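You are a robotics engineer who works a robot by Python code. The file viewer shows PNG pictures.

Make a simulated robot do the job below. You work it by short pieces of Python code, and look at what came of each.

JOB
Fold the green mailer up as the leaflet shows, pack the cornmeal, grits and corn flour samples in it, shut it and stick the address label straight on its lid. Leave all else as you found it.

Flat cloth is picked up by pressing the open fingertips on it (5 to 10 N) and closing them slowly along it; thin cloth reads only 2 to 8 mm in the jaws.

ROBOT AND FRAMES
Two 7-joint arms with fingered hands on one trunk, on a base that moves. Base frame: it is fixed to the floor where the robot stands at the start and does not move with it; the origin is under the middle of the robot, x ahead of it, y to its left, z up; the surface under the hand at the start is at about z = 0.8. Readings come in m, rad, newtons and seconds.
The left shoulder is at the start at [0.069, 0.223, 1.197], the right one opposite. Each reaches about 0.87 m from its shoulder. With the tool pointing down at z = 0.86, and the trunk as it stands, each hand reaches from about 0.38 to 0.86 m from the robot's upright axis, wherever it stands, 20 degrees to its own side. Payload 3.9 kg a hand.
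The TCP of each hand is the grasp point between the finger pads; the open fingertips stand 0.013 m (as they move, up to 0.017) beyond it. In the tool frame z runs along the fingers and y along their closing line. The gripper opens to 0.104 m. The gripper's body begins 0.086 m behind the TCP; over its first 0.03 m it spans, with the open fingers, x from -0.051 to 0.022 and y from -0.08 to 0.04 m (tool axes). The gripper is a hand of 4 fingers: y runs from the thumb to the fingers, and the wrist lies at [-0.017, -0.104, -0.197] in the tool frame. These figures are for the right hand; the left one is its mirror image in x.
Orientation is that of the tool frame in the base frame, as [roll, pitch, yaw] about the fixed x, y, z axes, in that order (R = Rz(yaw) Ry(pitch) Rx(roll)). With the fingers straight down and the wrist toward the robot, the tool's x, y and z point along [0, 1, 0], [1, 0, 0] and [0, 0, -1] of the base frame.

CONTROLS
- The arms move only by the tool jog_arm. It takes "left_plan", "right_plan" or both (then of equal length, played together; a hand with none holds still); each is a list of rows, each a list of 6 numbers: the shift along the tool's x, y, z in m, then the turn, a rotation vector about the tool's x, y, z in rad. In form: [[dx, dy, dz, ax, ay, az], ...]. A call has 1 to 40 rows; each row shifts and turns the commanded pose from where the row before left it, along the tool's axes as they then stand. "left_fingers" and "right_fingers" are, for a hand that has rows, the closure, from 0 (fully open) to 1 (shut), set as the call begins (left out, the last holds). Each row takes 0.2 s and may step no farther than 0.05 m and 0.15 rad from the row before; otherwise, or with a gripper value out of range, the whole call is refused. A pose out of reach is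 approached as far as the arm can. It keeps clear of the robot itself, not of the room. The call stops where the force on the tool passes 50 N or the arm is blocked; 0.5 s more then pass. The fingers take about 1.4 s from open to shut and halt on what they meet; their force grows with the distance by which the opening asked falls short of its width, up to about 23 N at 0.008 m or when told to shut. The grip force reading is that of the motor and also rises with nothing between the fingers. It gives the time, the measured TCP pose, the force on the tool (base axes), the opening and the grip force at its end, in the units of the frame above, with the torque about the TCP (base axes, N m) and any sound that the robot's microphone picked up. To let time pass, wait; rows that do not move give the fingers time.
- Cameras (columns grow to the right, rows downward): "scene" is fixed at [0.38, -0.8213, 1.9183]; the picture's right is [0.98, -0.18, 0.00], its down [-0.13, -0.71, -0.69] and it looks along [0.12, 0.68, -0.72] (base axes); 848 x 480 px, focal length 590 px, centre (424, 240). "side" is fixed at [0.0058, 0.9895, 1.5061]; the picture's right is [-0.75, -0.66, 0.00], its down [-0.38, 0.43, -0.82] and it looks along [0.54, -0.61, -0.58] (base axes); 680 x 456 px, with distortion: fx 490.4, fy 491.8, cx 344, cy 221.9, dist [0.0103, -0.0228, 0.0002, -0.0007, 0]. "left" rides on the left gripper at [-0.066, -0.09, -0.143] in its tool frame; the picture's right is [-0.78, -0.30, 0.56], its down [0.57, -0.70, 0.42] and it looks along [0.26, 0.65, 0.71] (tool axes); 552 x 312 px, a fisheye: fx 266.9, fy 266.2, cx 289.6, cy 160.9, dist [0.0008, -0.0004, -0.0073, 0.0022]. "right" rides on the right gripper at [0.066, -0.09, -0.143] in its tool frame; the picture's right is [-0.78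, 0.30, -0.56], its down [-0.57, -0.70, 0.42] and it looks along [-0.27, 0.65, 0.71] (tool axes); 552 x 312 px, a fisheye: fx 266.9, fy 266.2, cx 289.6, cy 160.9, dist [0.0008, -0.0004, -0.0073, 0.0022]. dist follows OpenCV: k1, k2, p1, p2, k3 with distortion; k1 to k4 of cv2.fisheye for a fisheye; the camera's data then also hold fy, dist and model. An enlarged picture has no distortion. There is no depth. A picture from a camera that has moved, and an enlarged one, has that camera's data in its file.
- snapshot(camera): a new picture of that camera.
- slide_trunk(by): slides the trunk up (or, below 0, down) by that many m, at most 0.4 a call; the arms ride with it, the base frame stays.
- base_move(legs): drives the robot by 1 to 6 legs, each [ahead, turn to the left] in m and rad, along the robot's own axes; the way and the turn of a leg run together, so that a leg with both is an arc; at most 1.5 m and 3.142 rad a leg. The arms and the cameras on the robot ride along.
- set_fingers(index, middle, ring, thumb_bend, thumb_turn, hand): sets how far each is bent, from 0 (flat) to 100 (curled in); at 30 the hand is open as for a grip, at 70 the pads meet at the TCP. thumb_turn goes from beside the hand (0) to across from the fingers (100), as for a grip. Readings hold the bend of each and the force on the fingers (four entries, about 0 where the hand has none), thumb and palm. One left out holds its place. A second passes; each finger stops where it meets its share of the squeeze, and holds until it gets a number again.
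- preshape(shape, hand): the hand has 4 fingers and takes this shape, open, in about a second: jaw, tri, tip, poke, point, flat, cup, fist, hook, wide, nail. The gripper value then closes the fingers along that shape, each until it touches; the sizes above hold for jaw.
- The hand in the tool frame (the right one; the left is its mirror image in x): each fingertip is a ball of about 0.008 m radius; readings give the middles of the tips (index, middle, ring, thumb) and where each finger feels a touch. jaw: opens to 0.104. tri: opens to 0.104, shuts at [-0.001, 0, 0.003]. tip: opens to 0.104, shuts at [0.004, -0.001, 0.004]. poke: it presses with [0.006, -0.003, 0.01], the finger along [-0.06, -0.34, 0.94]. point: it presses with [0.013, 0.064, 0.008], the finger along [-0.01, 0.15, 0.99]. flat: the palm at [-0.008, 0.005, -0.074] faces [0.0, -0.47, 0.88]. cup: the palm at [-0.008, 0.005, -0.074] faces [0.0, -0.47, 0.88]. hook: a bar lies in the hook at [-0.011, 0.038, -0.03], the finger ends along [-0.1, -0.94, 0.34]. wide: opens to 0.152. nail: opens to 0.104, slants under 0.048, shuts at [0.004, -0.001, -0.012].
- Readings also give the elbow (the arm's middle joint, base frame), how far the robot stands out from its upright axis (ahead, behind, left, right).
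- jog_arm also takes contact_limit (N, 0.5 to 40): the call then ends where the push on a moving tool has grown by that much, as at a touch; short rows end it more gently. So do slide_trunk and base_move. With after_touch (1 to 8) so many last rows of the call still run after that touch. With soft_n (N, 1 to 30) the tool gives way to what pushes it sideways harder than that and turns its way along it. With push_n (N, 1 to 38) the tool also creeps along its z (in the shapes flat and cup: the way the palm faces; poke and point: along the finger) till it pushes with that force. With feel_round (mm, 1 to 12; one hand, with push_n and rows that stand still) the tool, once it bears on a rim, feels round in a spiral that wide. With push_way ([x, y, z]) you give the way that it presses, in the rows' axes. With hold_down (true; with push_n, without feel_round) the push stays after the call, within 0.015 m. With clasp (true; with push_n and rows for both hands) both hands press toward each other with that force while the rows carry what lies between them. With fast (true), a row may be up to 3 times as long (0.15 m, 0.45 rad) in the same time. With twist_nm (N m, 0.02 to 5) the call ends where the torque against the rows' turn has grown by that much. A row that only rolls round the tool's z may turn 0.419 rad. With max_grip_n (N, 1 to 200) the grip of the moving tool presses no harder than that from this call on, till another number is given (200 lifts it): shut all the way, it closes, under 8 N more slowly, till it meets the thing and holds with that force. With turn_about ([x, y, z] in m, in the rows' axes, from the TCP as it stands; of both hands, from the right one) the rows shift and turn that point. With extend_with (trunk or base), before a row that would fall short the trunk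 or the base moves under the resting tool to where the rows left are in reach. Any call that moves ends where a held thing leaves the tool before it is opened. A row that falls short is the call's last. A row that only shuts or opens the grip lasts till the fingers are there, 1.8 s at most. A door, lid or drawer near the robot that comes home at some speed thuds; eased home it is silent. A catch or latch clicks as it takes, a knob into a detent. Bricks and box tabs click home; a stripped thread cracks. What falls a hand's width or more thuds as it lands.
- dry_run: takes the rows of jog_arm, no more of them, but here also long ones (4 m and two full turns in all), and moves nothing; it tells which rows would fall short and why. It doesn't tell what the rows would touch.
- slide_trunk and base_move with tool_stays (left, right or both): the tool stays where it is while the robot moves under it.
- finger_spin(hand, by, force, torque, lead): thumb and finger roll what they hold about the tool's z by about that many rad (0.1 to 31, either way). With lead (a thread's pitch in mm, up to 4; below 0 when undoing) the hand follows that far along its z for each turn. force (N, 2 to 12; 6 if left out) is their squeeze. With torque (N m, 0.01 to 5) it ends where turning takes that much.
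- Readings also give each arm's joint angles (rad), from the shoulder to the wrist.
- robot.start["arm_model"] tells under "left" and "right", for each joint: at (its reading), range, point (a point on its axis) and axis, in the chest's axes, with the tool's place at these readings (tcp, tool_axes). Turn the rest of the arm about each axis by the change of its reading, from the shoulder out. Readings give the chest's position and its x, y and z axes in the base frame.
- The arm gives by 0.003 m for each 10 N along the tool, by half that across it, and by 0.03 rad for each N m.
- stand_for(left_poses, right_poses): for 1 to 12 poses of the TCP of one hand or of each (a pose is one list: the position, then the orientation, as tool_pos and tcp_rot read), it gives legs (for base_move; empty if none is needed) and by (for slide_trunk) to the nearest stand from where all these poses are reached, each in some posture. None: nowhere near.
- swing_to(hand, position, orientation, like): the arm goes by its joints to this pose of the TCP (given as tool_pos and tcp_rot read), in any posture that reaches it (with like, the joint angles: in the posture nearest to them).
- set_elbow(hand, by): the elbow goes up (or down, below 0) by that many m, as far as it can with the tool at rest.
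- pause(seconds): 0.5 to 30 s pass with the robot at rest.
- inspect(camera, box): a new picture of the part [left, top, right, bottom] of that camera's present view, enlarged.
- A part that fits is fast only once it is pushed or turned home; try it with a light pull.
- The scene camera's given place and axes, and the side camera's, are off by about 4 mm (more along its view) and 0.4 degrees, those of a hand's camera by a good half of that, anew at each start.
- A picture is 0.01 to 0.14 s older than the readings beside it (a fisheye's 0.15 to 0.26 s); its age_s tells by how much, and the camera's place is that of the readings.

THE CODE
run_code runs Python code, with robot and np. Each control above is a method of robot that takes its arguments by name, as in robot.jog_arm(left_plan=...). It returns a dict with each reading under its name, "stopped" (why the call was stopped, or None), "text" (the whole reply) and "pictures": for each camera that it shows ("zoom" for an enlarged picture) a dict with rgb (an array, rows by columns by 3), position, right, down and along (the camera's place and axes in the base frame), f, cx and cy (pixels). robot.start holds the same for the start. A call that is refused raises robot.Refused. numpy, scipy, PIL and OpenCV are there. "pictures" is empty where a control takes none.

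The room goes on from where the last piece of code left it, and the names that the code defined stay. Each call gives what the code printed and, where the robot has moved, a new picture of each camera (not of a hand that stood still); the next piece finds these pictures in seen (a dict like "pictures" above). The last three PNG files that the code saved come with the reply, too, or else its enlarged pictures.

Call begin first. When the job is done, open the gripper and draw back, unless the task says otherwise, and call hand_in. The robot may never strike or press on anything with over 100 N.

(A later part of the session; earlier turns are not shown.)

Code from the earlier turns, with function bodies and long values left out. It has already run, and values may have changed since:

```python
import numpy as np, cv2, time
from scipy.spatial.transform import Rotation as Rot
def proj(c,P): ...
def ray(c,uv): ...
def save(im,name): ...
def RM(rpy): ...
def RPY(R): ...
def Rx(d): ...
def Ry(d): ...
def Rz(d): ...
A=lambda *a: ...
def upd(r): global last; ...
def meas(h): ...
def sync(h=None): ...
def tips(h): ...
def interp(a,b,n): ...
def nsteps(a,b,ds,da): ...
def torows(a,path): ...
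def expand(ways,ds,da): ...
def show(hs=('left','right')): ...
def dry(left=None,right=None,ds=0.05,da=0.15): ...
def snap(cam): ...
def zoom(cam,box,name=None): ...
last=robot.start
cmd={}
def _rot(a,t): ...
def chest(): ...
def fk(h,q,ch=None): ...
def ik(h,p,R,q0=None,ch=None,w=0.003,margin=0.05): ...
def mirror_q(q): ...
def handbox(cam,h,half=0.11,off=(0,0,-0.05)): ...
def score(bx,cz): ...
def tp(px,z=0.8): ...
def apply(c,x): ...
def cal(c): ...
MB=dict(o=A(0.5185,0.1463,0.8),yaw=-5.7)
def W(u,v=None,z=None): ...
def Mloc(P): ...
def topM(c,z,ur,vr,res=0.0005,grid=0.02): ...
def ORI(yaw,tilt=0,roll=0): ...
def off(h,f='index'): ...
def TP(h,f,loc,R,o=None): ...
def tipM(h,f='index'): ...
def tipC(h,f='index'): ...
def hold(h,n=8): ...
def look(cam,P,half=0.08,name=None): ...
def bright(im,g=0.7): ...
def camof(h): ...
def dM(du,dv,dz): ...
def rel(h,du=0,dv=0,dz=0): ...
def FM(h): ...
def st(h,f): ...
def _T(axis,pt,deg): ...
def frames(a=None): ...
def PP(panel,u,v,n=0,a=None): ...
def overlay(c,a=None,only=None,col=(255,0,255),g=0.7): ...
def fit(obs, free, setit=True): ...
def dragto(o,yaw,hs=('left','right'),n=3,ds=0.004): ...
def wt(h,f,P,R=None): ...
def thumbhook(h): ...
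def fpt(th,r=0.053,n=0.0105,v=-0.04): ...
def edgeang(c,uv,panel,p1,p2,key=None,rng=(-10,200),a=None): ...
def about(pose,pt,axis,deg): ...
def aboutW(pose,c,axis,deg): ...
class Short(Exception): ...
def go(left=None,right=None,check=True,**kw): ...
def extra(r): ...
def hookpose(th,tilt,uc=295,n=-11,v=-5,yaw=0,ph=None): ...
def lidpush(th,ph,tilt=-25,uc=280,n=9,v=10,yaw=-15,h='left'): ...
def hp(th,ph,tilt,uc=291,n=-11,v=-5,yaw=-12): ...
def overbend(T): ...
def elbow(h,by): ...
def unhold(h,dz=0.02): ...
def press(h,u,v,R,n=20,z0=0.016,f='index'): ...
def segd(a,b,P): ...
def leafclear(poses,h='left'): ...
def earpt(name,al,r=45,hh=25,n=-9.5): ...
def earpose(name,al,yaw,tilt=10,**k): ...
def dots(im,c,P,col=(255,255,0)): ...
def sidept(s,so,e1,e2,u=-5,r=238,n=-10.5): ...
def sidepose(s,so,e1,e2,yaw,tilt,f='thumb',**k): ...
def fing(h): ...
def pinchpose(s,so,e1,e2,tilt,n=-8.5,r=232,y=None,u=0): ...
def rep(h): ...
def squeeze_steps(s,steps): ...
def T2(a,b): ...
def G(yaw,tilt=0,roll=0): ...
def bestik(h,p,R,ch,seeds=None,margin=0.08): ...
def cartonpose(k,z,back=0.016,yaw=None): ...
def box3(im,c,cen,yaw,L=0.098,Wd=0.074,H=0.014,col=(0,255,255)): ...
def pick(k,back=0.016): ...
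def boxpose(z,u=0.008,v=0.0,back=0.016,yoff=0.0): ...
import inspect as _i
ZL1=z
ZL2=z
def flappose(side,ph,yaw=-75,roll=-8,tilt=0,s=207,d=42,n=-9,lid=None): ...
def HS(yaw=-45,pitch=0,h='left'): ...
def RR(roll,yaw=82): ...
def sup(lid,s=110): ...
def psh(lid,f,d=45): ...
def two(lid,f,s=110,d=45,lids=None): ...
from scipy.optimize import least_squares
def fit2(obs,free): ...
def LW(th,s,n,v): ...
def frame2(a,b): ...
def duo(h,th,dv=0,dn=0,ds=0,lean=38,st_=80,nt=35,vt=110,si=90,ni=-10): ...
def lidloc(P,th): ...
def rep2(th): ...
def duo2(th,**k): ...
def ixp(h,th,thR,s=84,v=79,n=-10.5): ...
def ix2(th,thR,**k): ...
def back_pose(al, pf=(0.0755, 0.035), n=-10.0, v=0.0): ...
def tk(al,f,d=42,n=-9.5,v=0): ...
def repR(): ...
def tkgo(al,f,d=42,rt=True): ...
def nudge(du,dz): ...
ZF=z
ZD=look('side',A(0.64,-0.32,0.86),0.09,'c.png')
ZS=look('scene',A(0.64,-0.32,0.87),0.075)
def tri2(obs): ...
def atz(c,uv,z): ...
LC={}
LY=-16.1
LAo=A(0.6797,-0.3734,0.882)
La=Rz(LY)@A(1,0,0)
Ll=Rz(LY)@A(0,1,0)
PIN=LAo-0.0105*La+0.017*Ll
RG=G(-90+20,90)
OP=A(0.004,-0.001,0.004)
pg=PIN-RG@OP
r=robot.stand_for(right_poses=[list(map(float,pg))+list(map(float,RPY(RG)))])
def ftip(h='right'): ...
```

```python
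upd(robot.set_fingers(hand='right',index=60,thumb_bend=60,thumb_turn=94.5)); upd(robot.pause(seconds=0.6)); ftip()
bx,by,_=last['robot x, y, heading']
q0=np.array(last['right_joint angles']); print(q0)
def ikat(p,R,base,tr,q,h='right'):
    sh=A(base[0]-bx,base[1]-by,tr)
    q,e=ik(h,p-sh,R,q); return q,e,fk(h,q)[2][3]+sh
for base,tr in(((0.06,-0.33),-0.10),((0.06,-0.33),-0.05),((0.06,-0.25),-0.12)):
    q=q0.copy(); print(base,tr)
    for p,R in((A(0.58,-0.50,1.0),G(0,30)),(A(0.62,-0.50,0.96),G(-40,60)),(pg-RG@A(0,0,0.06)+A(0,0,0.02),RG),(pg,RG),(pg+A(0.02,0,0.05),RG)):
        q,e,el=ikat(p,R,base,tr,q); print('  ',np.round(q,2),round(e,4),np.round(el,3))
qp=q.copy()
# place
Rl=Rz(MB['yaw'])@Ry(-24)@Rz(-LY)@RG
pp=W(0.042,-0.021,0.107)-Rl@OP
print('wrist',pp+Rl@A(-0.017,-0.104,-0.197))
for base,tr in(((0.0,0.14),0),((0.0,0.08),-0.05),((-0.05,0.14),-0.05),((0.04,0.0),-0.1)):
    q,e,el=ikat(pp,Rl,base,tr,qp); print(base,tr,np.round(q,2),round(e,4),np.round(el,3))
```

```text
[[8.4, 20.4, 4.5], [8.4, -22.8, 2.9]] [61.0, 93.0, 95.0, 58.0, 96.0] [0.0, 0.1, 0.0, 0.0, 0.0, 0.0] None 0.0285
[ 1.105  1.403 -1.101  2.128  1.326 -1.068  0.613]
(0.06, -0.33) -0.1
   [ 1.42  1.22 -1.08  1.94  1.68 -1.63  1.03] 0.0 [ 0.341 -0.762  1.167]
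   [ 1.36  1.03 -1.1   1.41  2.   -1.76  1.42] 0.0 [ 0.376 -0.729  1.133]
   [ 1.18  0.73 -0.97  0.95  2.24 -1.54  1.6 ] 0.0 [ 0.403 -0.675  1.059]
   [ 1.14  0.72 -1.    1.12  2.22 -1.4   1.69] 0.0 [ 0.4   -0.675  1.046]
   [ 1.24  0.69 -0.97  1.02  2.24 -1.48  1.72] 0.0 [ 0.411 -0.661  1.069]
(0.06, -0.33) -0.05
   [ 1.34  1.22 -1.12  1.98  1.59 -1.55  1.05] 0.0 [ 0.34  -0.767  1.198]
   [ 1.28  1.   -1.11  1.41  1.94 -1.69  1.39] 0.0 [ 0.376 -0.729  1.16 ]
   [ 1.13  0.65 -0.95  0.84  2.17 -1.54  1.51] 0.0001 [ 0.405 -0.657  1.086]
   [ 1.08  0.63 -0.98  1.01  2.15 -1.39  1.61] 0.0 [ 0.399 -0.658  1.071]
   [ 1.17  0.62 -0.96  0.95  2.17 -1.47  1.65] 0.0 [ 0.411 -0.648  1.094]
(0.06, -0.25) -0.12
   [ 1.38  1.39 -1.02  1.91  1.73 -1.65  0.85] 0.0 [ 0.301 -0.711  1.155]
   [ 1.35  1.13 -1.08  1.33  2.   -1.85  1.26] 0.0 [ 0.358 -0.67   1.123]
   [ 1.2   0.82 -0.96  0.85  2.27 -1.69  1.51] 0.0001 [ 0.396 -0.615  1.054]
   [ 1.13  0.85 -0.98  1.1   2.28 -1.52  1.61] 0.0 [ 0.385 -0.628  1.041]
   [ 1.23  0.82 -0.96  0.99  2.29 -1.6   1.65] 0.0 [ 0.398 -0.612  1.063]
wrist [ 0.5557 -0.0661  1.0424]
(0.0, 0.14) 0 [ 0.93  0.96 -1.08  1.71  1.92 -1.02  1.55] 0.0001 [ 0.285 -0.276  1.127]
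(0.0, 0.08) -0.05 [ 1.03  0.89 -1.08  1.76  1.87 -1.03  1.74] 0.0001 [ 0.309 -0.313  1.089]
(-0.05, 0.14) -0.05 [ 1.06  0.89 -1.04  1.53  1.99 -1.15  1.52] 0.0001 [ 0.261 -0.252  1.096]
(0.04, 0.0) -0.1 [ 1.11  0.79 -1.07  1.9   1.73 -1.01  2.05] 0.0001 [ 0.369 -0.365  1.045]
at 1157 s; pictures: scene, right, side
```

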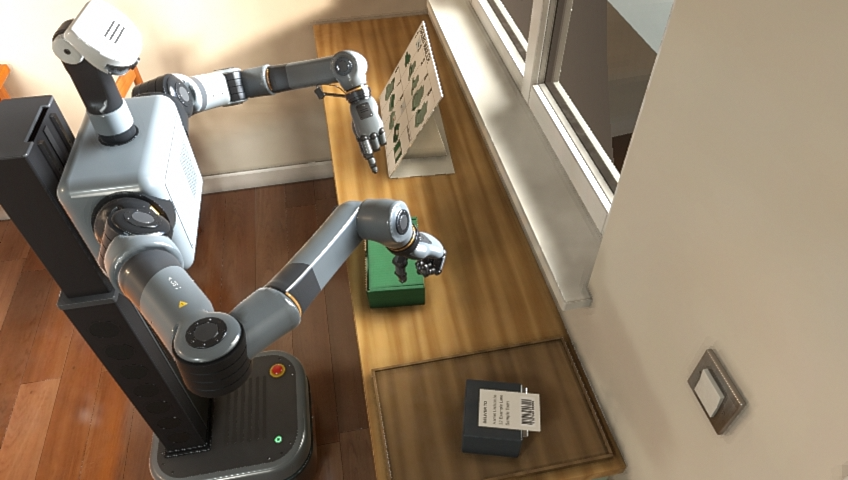

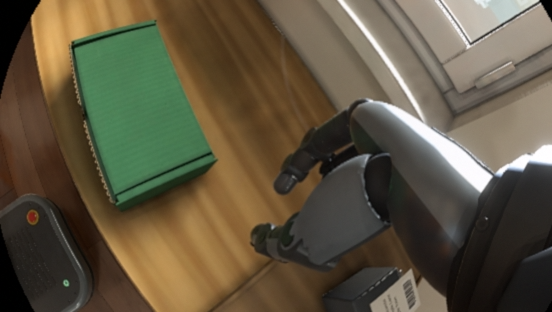

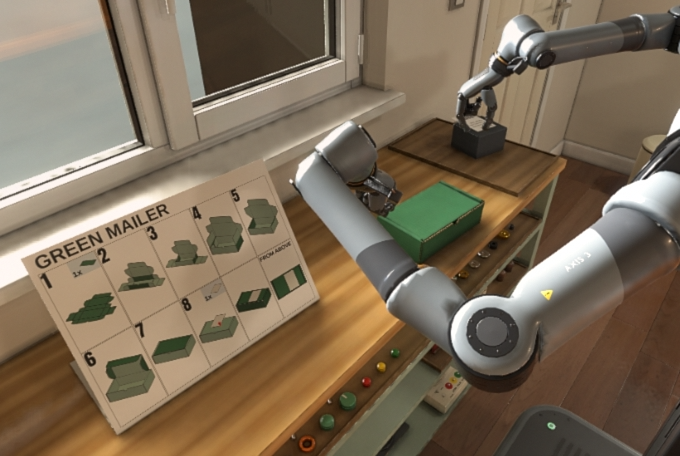

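```python
go(left=(A(0.43,0.36,1.03),G(-75,0,0)),right=(A(0.50,-0.08,1.02),G(20,12)),ds=0.02)
x,y,hd=last['robot x, y, heading']
x1=-0.16; tx,ty=-0.07,-0.28
a=np.arctan2(ty-y,tx-x1); d=np.hypot(ty-y,tx-x1)
r=upd(robot.base_move(legs=[[x1-x,0],[0,float(a-hd)],[float(d),0],[0,float(-a)]])); print(r['stopped'],extra(r),r['robot x, y, heading'])
x,y,hd=last['robot x, y, heading']
r=upd(robot.base_move(legs=[[0.05-x,0]])); print(r['stopped'],extra(r),r['robot x, y, heading']); sync('left'); sync('right'); show(['left','right'])
```

```text
left p [0.4302 0.3608 1.0301] err mm [0.2 0.8 0.1] 0.4deg F [-0.2, -0.6, 0.3] ff [0.0, 0.1, 0.0, 0.0, 0.0, 0.1] gap 0.0001
  right p [ 0.4999 -0.0803  1.0206] err mm [-0.1 -0.3  0.6] 0.2deg F [0.4, -0.2, 0.2] ff [0.0, 0.1, 0.1, 0.0, 0.0, 0.0] gap 0.0285
None  [-0.0706, -0.284, -0.011]
None  [0.0483, -0.2841, -0.004]
  left p [ 0.532  -0.0643  1.0288] err mm [0. 0. 0.] 0.0deg F [0.5, -0.5, -0.1] ff [0.0, 0.0, 0.1, 0.1, 0.0, 0.0] gap 0.0001
  right p [ 0.6021 -0.5031  1.0187] err mm [0. 0. 0.] 0.0deg F [0.2, -0.4, -0.2] ff [0.0, 0.0, 0.0, 0.0, 0.0, 0.0] gap 0.0285
at 1170 s; pictures: scene, right, left, side
```

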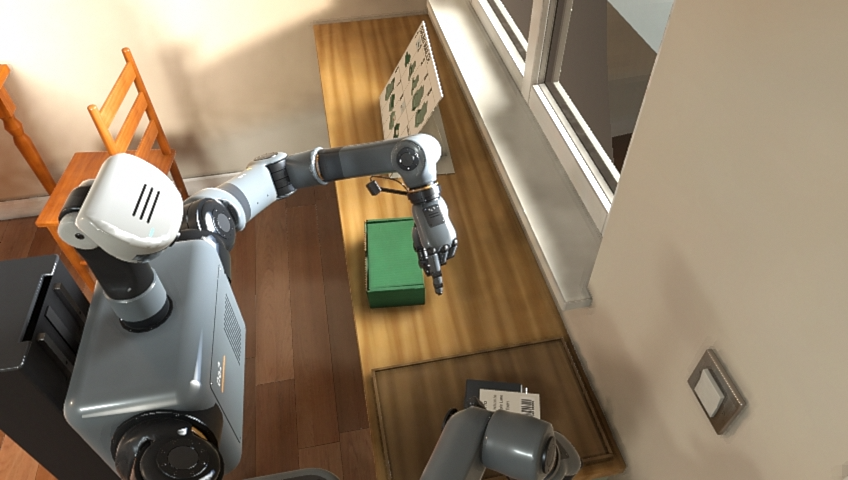

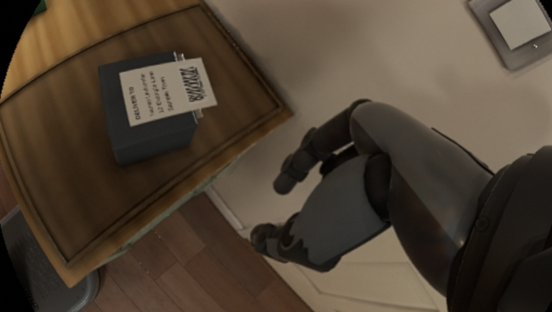

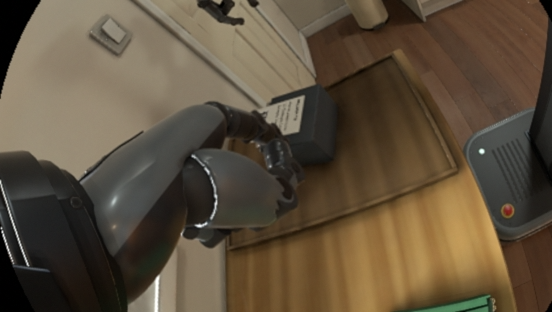

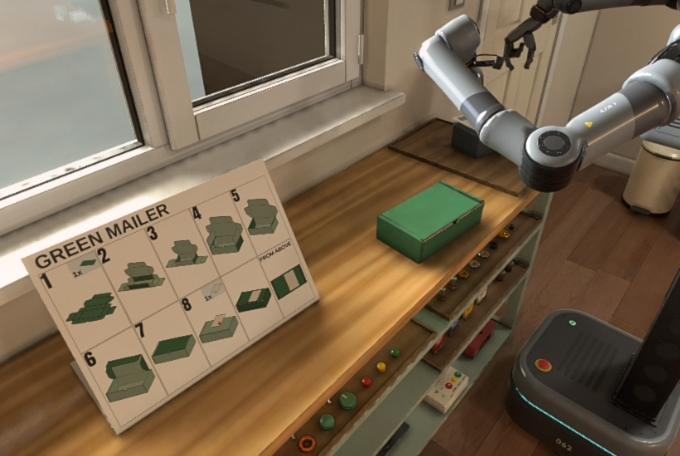

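```python
r=robot.slide_trunk(by=-0.06,tool_stays='both'); upd(r); print(r['stopped'],extra(r)); sync('left'); sync('right')
go(left=(A(0.47,-0.20,0.96),G(-65,0,0)),ds=0.02)
OP=A(0.007,0.0,0.003)
pg=PIN-RG@OP
ps=[(A(0.62,-0.50,1.0),G(-10,35)),(A(0.63,-0.48,0.96),G(-45,62)),(pg-0.07*Ll+A(0,0,0.03),RG),(pg-0.05*Ll+A(0,0,0.001),RG)]
print(dry(right=ps+[(pg,RG)]).split('\n')[0])
go(right=ps,ds=0.012,da=0.08,hold=2); print(last['right_joint angles'],last['right_elbow']); ftip()
def drawlab(im,c,P,col=(255,0,255)):
    im=im.copy()
    for i in range(len(P)):
        for t in np.linspace(0,1,20):
            u=proj(cal(c),P[i]+(P[(i+1)%len(P)]-P[i])*t); cv2.circle(im,(int(round(u[0])),int(round(u[1]))),1,col,-1)
    return im
LP=[LAo,LAo+0.076*Ll,LAo+0.076*Ll-0.114*La,LAo-0.114*La]
z=look('right',PIN,0.06); save(drawlab(bright(z['rgb']),z,LP),'a.png')
z=look('side',PIN,0.08); save(drawlab(bright(z['rgb']),z,LP),'b.png')
z=look('left',PIN,0.07); save(drawlab(bright(z['rgb']),z,LP),'c.png')
```

```text
None 
  left p [ 0.47   -0.2003  0.9597] err mm [ 0.  -0.3 -0.3] 0.1deg F [-0.5, -0.1, -0.1] ff [0.0, 0.0, 0.0, 0.0, 0.0, 0.1] gap 0.0001
every row is in reach
  right p [ 0.6545 -0.4066  0.8822] err mm [-0.4  0.8 -0.8] 0.2deg F [-0.1, -0.2, 0.0] ff [0.0, 0.0, 0.0, 0.0, 0.1, 0.0] gap 0.0285
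[1.035, 0.813, -0.965, 1.045, 2.222, -1.501, 1.511] [0.37, -0.6569, 1.074]
[[8.4, 20.4, 4.5], [8.4, -22.8, 2.9]] [61.0, 93.0, 95.0, 58.0, 96.0] [0.0, 0.0, 0.0, 0.0, 0.1, 0.0] None 0.0285
at 1180 s; pictures: scene, right, left, side, a.png, b.png, c.png
```

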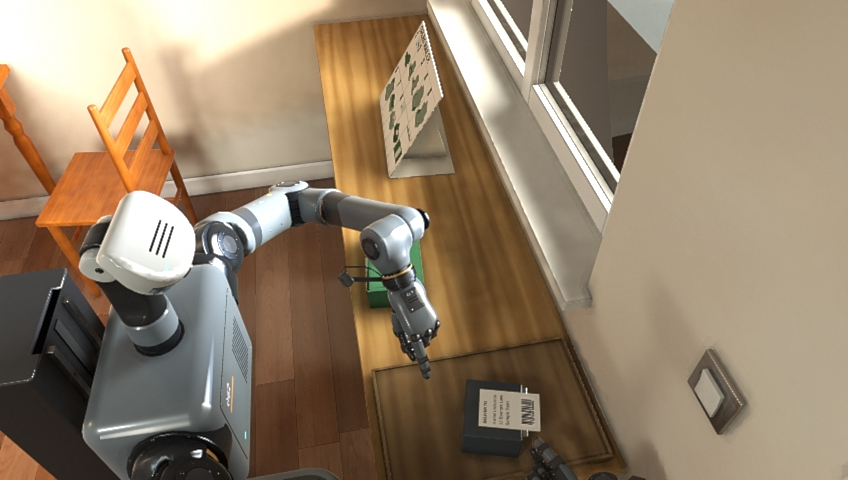

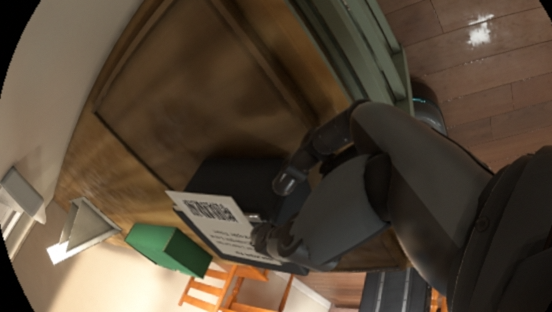

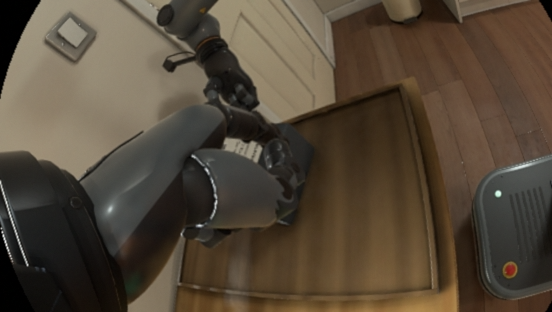

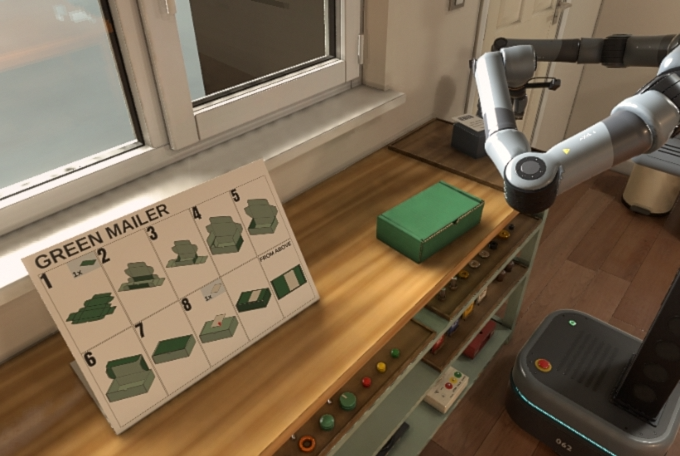

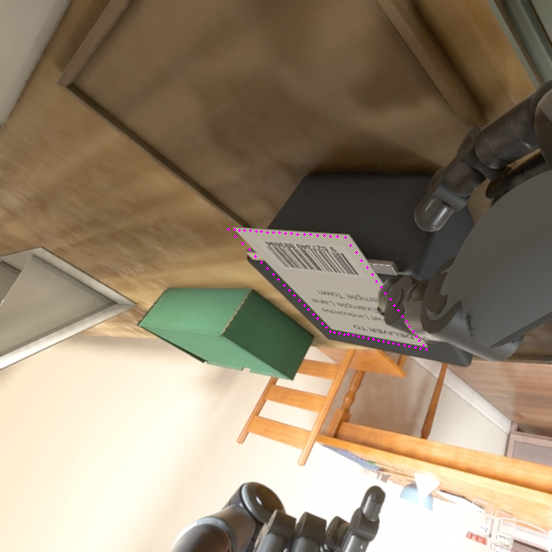

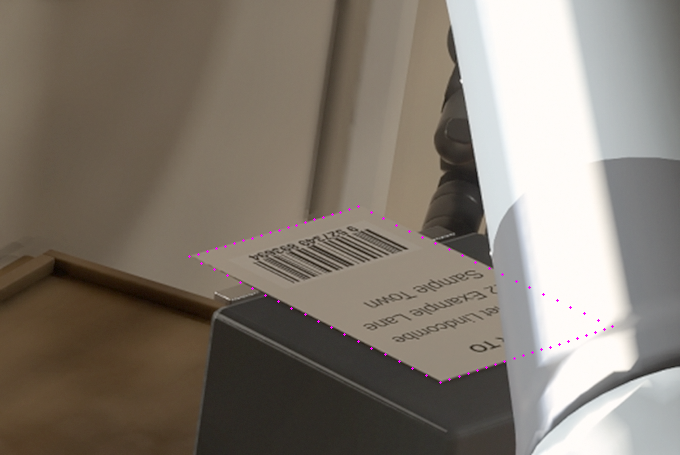

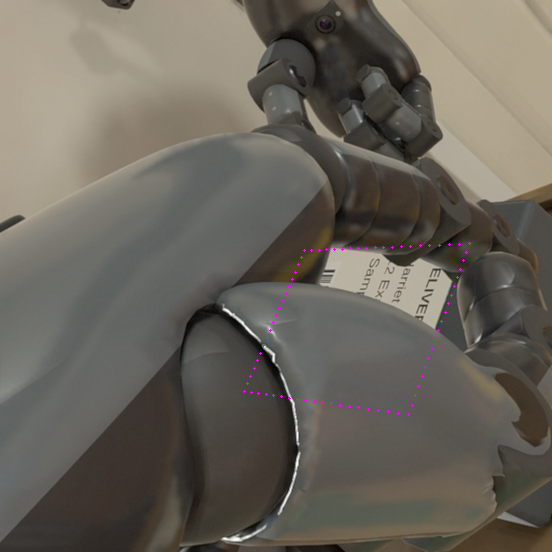

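```python
go(left=(A(0.41,-0.12,0.92),G(-60,0,0)),ds=0.02,quiet=True)
r=go(right=(pg+A(0,0,0.0005),RG),ds=0.003,contact_limit=1.5,hold=2); ftip(); print(tips('right')[[0,3]],PIN)
z=look('right',PIN,0.05); save(drawlab(bright(z['rgb']),z,LP),'a.png')
z=look('side',PIN,0.08); save(drawlab(bright(z['rgb']),z,LP),'b.png')
z=look('scene',PIN,0.06); save(drawlab(bright(z['rgb']),z,LP),'c.png')
```

```text
right p [ 0.6678 -0.3596  0.8813] err mm [-1.  -0.2 -1.2] 0.1deg F [0.3, 1.1, -0.9] ff [0.0, 0.0, 0.0, 0.0, 0.1, 0.0] gap 0.0285
[[8.4, 20.4, 4.5], [8.4, -22.8, 2.9]] [61.0, 93.0, 95.0, 58.0, 96.0] [0.0, 0.0, 0.0, 0.0, 0.1, 0.0] None 0.0285
[[ 0.6742 -0.3525  0.8609]
 [ 0.6747 -0.354   0.9041]] [ 0.6743 -0.3542  0.882 ]
at 1186 s; pictures: scene, right, left, side, a.png, b.png, c.png
```

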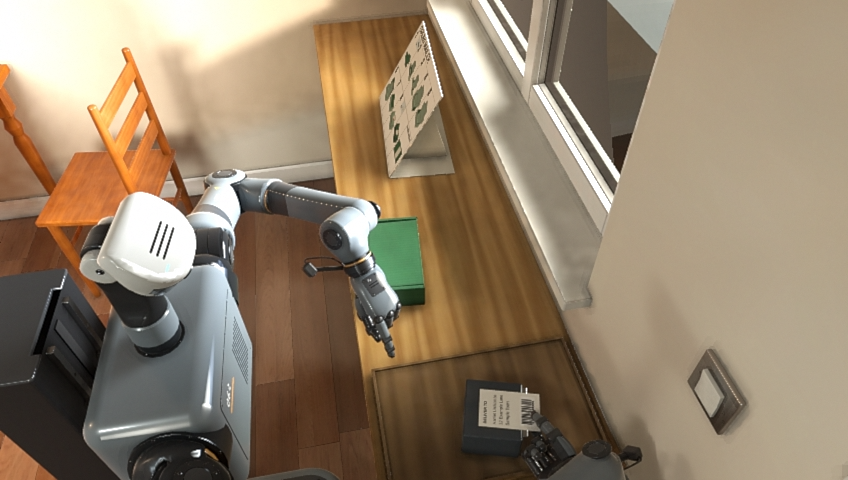

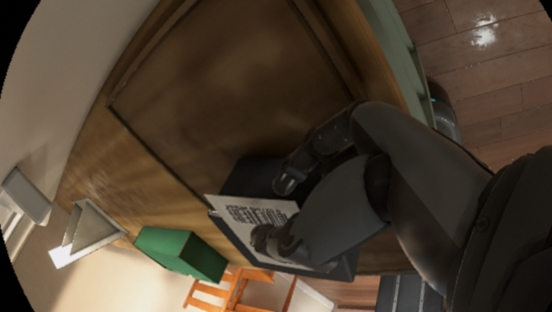

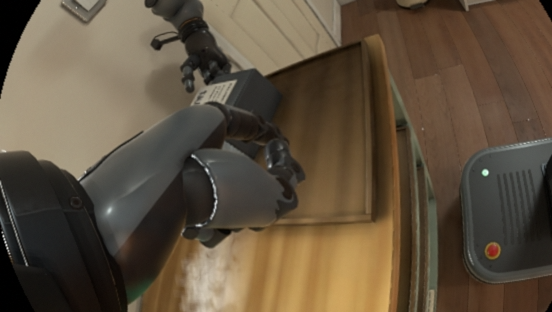

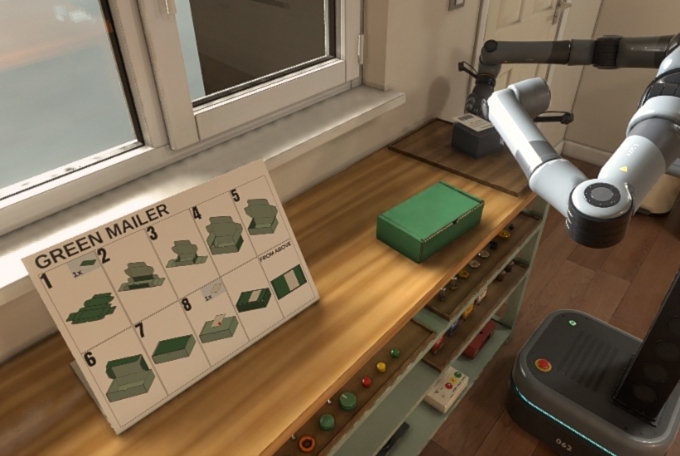

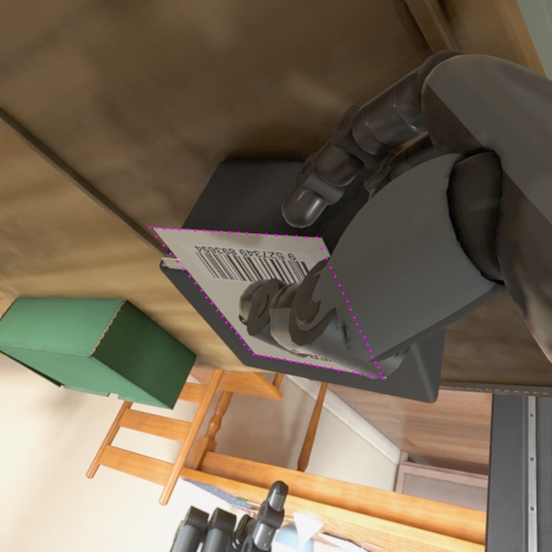

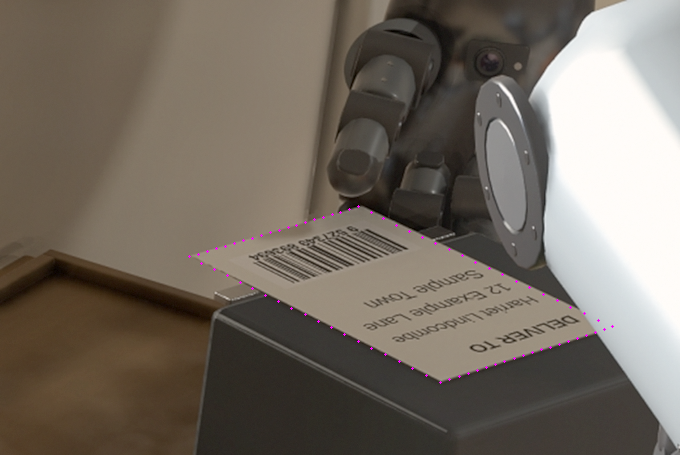

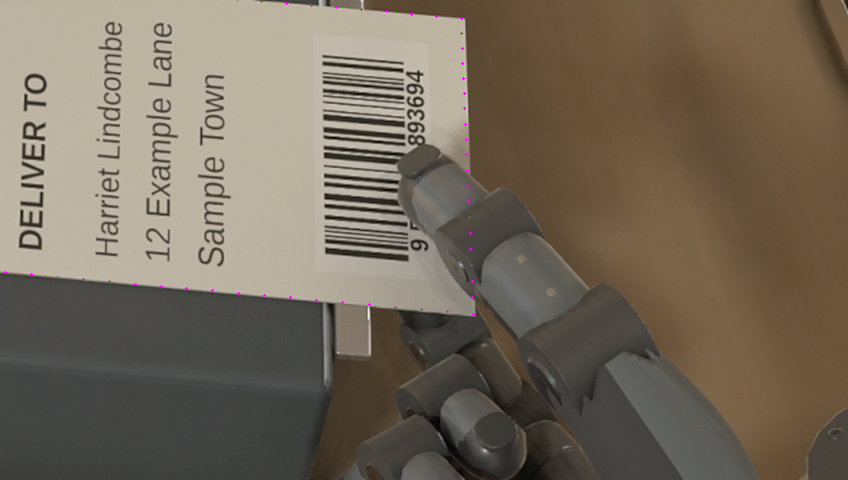

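```python
for a,b in((66,66),(69,69),(71.5,71.5)):
    upd(robot.set_fingers(hand='right',index=a,thumb_bend=b)); upd(robot.pause(seconds=0.5)); ftip(); print('   ',last['right_wrist_force'],np.round(tips('right')[[0,3]],4).tolist(),extra(last))
z=look('right',PIN,0.05); save(drawlab(bright(z['rgb']),z,LP),'a.png')
z=look('side',PIN,0.08); save(drawlab(bright(z['rgb']),z,LP),'b.png')
```

```text
[[7.4, 13.0, 4.6], [6.4, -15.4, 3.2]] [66.0, 93.0, 95.0, 64.0, 97.0] [0.0, 0.1, 0.0, 0.0, 0.0, 0.0] None 0.0135
    [0.0, -0.8, -1.0] [[0.6731, -0.353, 0.8682], [0.6727, -0.3546, 0.8966]] 
[[9.0, 8.7, 3.8], [6.9, -12.6, 3.8]] [69.0, 93.0, 95.0, 69.0, 97.0] [0.0, 0.0, 0.0, 0.1, 0.0, 0.1] None 0.0061
    [0.5, 0.2, 0.6] [[0.6749, -0.3532, 0.8725], [0.6729, -0.3539, 0.8938]] 
[[7.4, 6.6, 2.8], [6.8, -7.0, 2.8]] [71.0, 93.0, 95.0, 70.0, 98.0] [1.9, 0.1, 0.1, 0.1, 4.9, 0.0] [[0.0073, -0.0003, 0.0029], None, None, [0.0067, -0.0016, 0.0034]] 0.0
    [-1.0, 0.5, 2.4] [[0.6739, -0.3542, 0.8766], [0.6734, -0.3544, 0.8902]]
at 1190 s; pictures: scene, right, side, a.png, b.png
```

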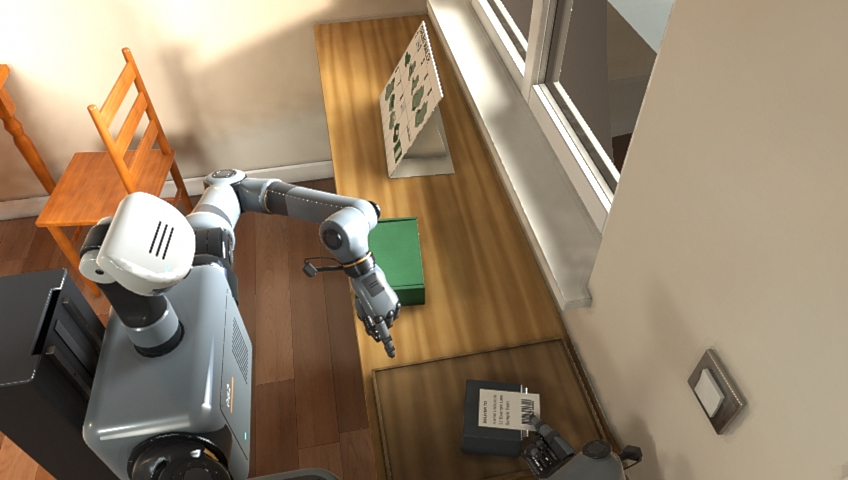

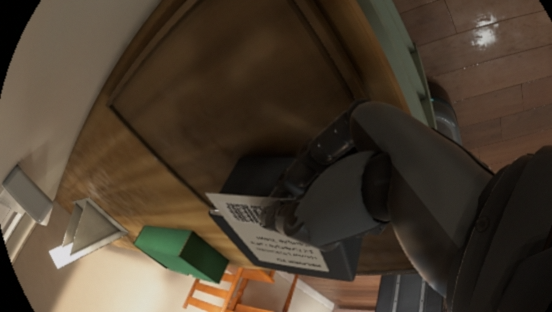

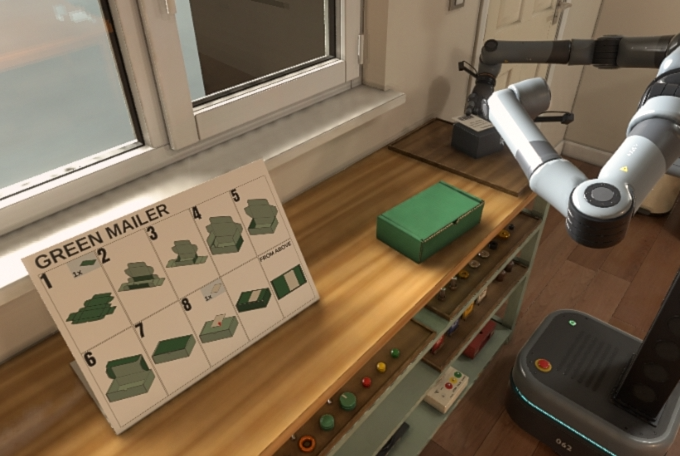

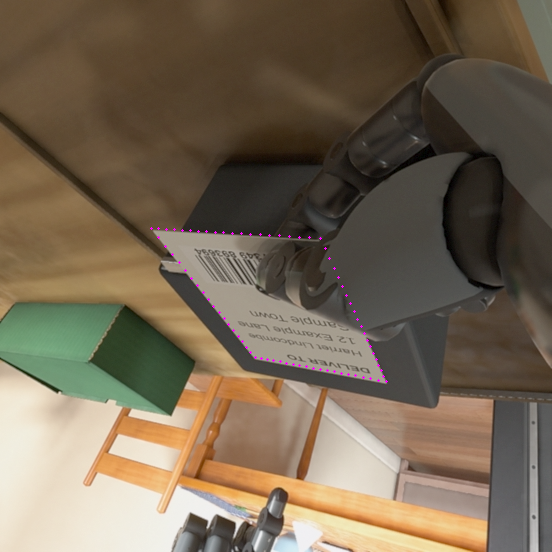

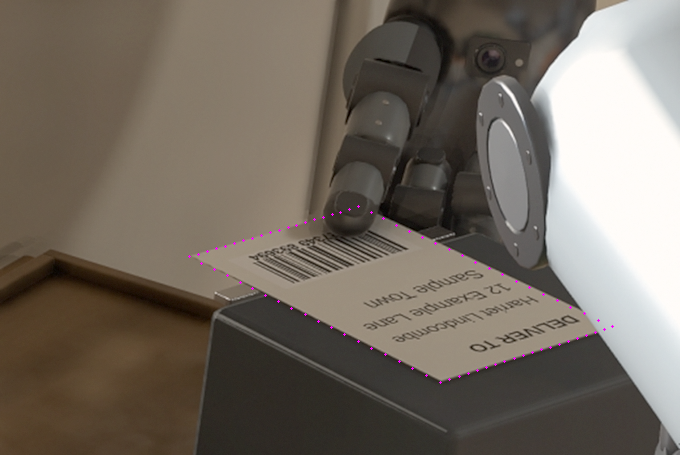

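```python
upd(robot.set_fingers(hand='right',index=74,thumb_bend=73)); upd(robot.pause(seconds=0.5)); ftip(); print(last['right_wrist_force'],last['right_wrist_torque'])
for i in range(5):
    go(right=(cmd['right'][0]+A(0,0,0.001),RG),ds=0.001,free=False,quiet=True,hold=2); print(np.round(meas('right')[0],4),last['right_wrist_force'],last['right_wrist_torque'],extra(last),end=' '); ftip()
    if last['right_wrist_force'][2]<-3.5: break
z=look('right',PIN,0.05); save(drawlab(bright(z['rgb']),z,LP),'a.png')
z=look('side',PIN+A(-0.04,0.03,0),0.08); save(drawlab(bright(z['rgb']),z,LP),'b.png')
```

```text
[[6.8, 4.1, 1.6], [7.3, -6.8, 0.5]] [72.0, 93.0, 95.0, 67.0, 97.0] [9.9, 0.0, 0.0, 0.0, 11.6, 0.0] [[0.0075, -0.0011, 0.0011], None, None, [0.0068, -0.0012, 0.0004]] 0.0
[-1.0, 3.1, 1.6] [0.03, 0.0, 0.07]
[ 0.6668 -0.357   0.8823] [-1.5, 3.0, 0.1] [-0.03, -0.03, 0.07]  [[7.2, 5.7, 1.0], [7.9, -7.1, 0.7]] [72.0, 93.0, 95.0, 68.0, 97.0] [10.7, 0.0, 0.0, 0.0, 10.6, 0.0] [[0.0071, -0.0002, 0.0007], None, None, [0.0089, -0.0015, 0.0016]] 0.0
[ 0.6666 -0.3604  0.8851] [0.6, -0.4, 1.1] [0.0, 0.04, 0.03]  [[7.2, 5.7, 1.0], [7.9, -7.1, 0.7]] [72.0, 93.0, 95.0, 68.0, 97.0] [11.3, 0.0, 0.1, 0.0, 11.3, 0.1] [[0.0069, 0.0002, 0.0008], None, None, [0.0073, -0.001, 0.0007]] 0.0
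[ 0.6675 -0.3605  0.8847] [0.1, -0.3, -0.3] [0.03, -0.01, 0.02]  [[7.2, 5.7, 1.0], [7.9, -7.1, 0.7]] [72.0, 93.0, 95.0, 68.0, 97.0] [11.3, 0.0, 0.0, 0.0, 11.3, 0.0] [[0.0073, 0.0, 0.0015], None, None, [0.0088, -0.0009, 0.0006]] 0.0
[ 0.667 -0.361  0.886] [-0.4, -0.1, 0.1] [0.0, 0.02, 0.0]  [[7.2, 5.7, 1.0], [7.9, -7.1, 0.7]] [72.0, 93.0, 95.0, 68.0, 97.0] [11.2, 0.0, 0.0, 0.0, 11.3, 0.0] [[0.007, 0.0004, 0.0012], None, None, [0.0074, -0.0007, 0.0012]] 0.0
[ 0.6676 -0.3594  0.8871] [-0.2, -0.4, -0.7] [-0.01, -0.01, -0.02]  [[7.2, 5.7, 1.0], [7.9, -7.1, 0.7]] [72.0, 93.0, 95.0, 68.0, 97.0] [11.4, 0.0, 0.0, 0.0, 11.4, 0.0] [[0.0068, 0.0008, 0.0019], None, None, [0.0085, -0.0016, 0.0012]] 0.0
at 1195 s; pictures: scene, right, side, a.png, b.png
```

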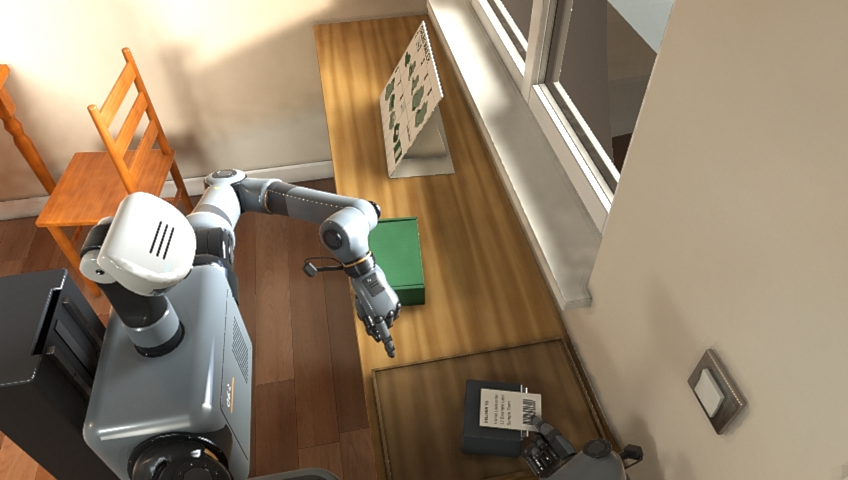

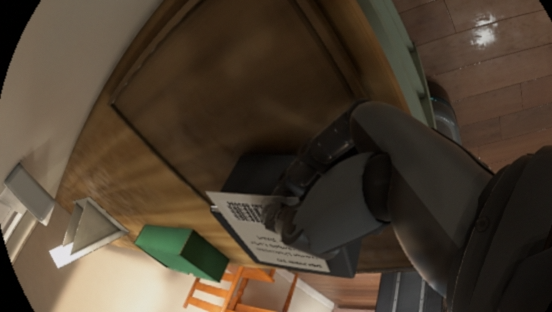

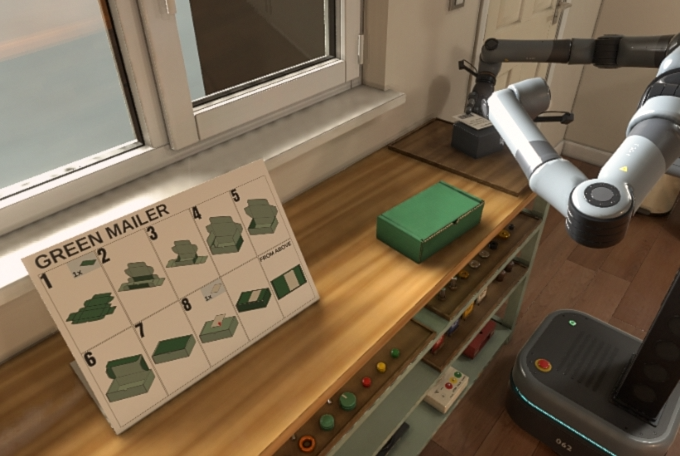

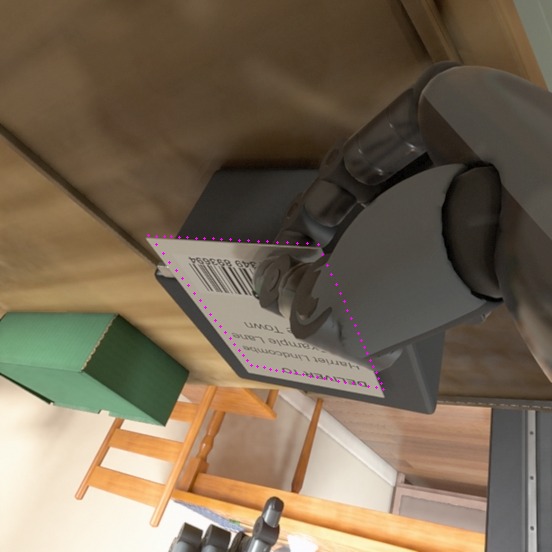

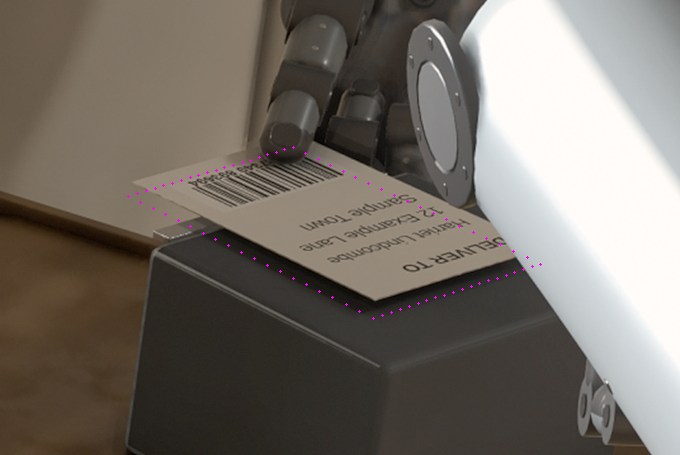

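```python
go(right=(cmd['right'][0]+A(0,0,0.06),RG),ds=0.006,free=False,quiet=True)
go(left=(A(0.40,-0.02,0.93),G(-65,0,0)),right=(A(0.62,-0.26,0.96),RG),ds=0.012,free=False,hold=3); ftip()
p,R=meas('right'); PH=(p.copy(),R.copy())
ZA=look('scene',p+A(-0.04,0.03,0),0.075,'a.png'); ZB=look('side',p+A(-0.04,0.03,0),0.075,'b.png'); ZC=look('right',p+A(-0.03,0.03,0),0.06,'c.png')
```

```text
left p [ 0.3995 -0.0185  0.9298] err mm [-0.5  1.5 -0.2] 0.2deg F [-0.2, -0.7, 0.4] ff [0.0, 0.0, 0.0, 0.0, 0.0, 0.0] gap 0.0001
  right p [ 0.6179 -0.2601  0.9601] err mm [-2.1 -0.1  0.1] 0.2deg F [-0.1, 0.2, -0.4] ff [11.3, 0.0, 0.0, 0.1, 11.2, 0.0] gap 0.0
[[7.2, 5.7, 1.0], [7.9, -7.1, 0.7]] [72.0, 93.0, 95.0, 68.0, 97.0] [11.3, 0.0, 0.0, 0.1, 11.2, 0.0] [[0.0072, 0.0002, 0.0008], None, None, [0.0084, -0.0013, 0.0005]] 0.0
at 1200 s; pictures: scene, right, left, side, a.png, b.png, c.png
```

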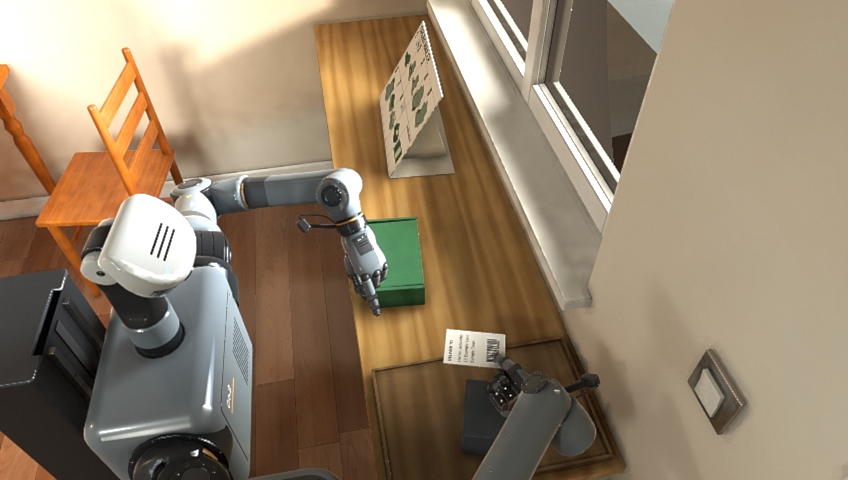

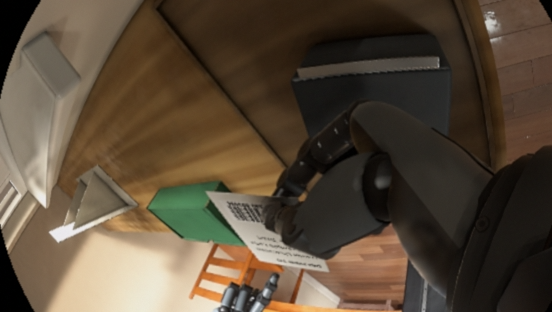

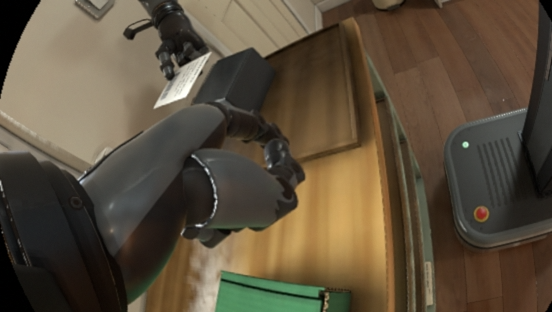

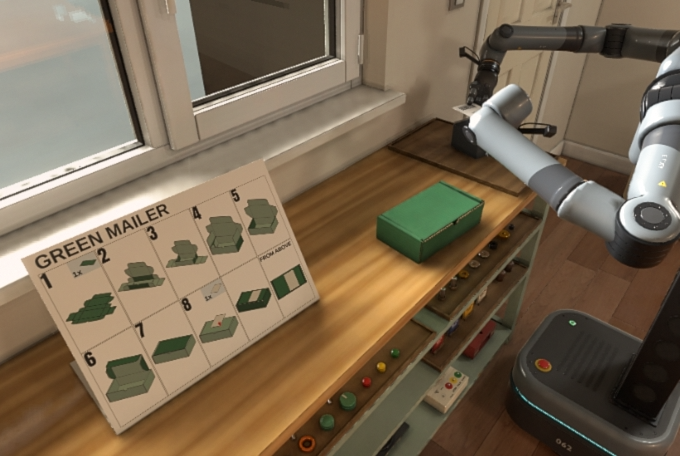

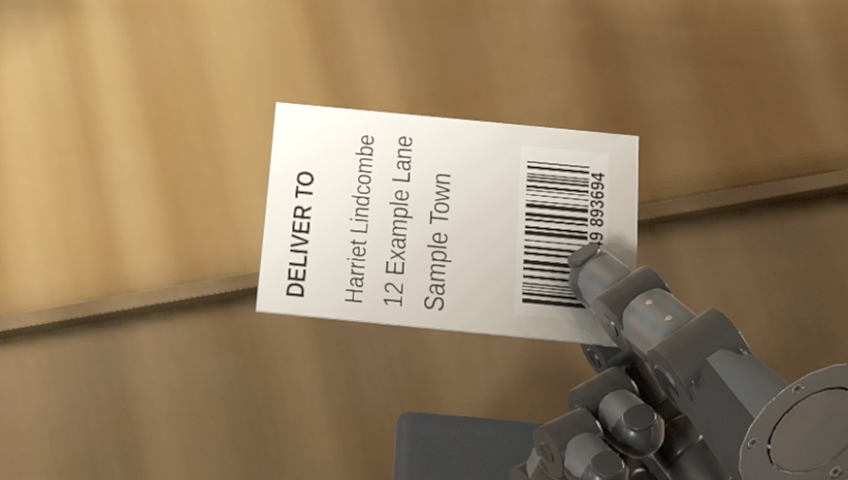

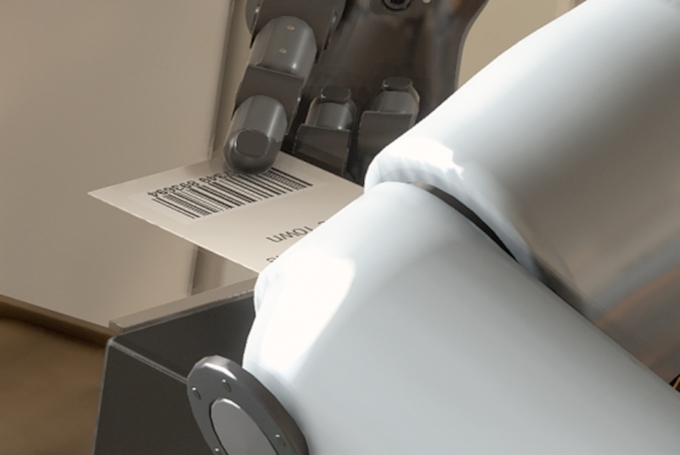

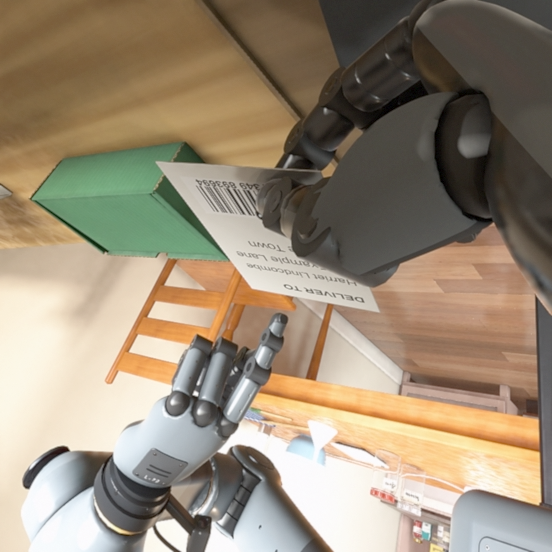

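```python
LCOR={'nl':A(-0.057,0.038,0),'nr':A(-0.057,-0.038,0),'fl':A(0.057,0.038,0),'fr':A(0.057,-0.038,0)}
def fitlab(obs,c0,R0):
    def f(x):
        c=c0+x[:3]/1000; R=Rot.from_rotvec(np.radians(x[3:])).as_matrix()@R0
        return np.concatenate([np.cross(c+R@LCOR[k]-cal(z)['position'],ray(cal(z),uv))*1000 for z,uv,k in obs])
    s=least_squares(f,np.zeros(6)+1e-3); x=s.x
    print('res',np.round(np.linalg.norm(s.fun.reshape(-1,3),axis=1),1))
    return c0+x[:3]/1000,Rot.from_rotvec(np.radians(x[3:])).as_matrix()@R0
obs=[(ZA,(276,102),'nl'),(ZC,(250,288),'nl'),(ZA,(256,311),'nr'),(ZC,(380,312),'nr'),(ZA,(639,135),'fl'),(ZB,(87,193),'fl'),(ZC,(155,162),'fl')]
p,R=PH
cL,RL=fitlab(obs,p+A(-0.035,0.04,0),Rz(LY))
print(cL,np.degrees(Rot.from_matrix(RL).as_euler('xyz')))
LH=(R.T@(cL-p),R.T@RL); print(LH)
print('pinch in label frame',RL.T@(p+R@A(0.0075,-0.0007,0.001)-cL))
print('label normal in tool',LH[1][:,2])
ZD2=look('scene',A(0.61,-0.32,0.87),0.075); save(drawlab(bright(ZD2['rgb']),ZD2,[A(0.6427,-0.3831,0.881),A(0.5392,-0.3548,0.881),A(0.572,-0.243,0.881),A(0.675,-0.273,0.881)]),'a.png')
```

```text
res [0.3 0.8 0.5 0.2 0.6 0.6 0.6]
[ 0.5876 -0.2244  0.9596] [  0.4926   0.737  -16.9105]
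(array([-0.0164,  0.0005,  0.0439]), array([[ 0.8014,  0.5982,  0.0032],
       [ 0.0114, -0.01  , -0.9999],
       [-0.5981,  0.8013, -0.0148]]))
pinch in label frame [ 0.0448 -0.02    0.002 ]
label normal in tool [ 0.0032 -0.9999 -0.0148]
at 1200 s; pictures: a.png
```

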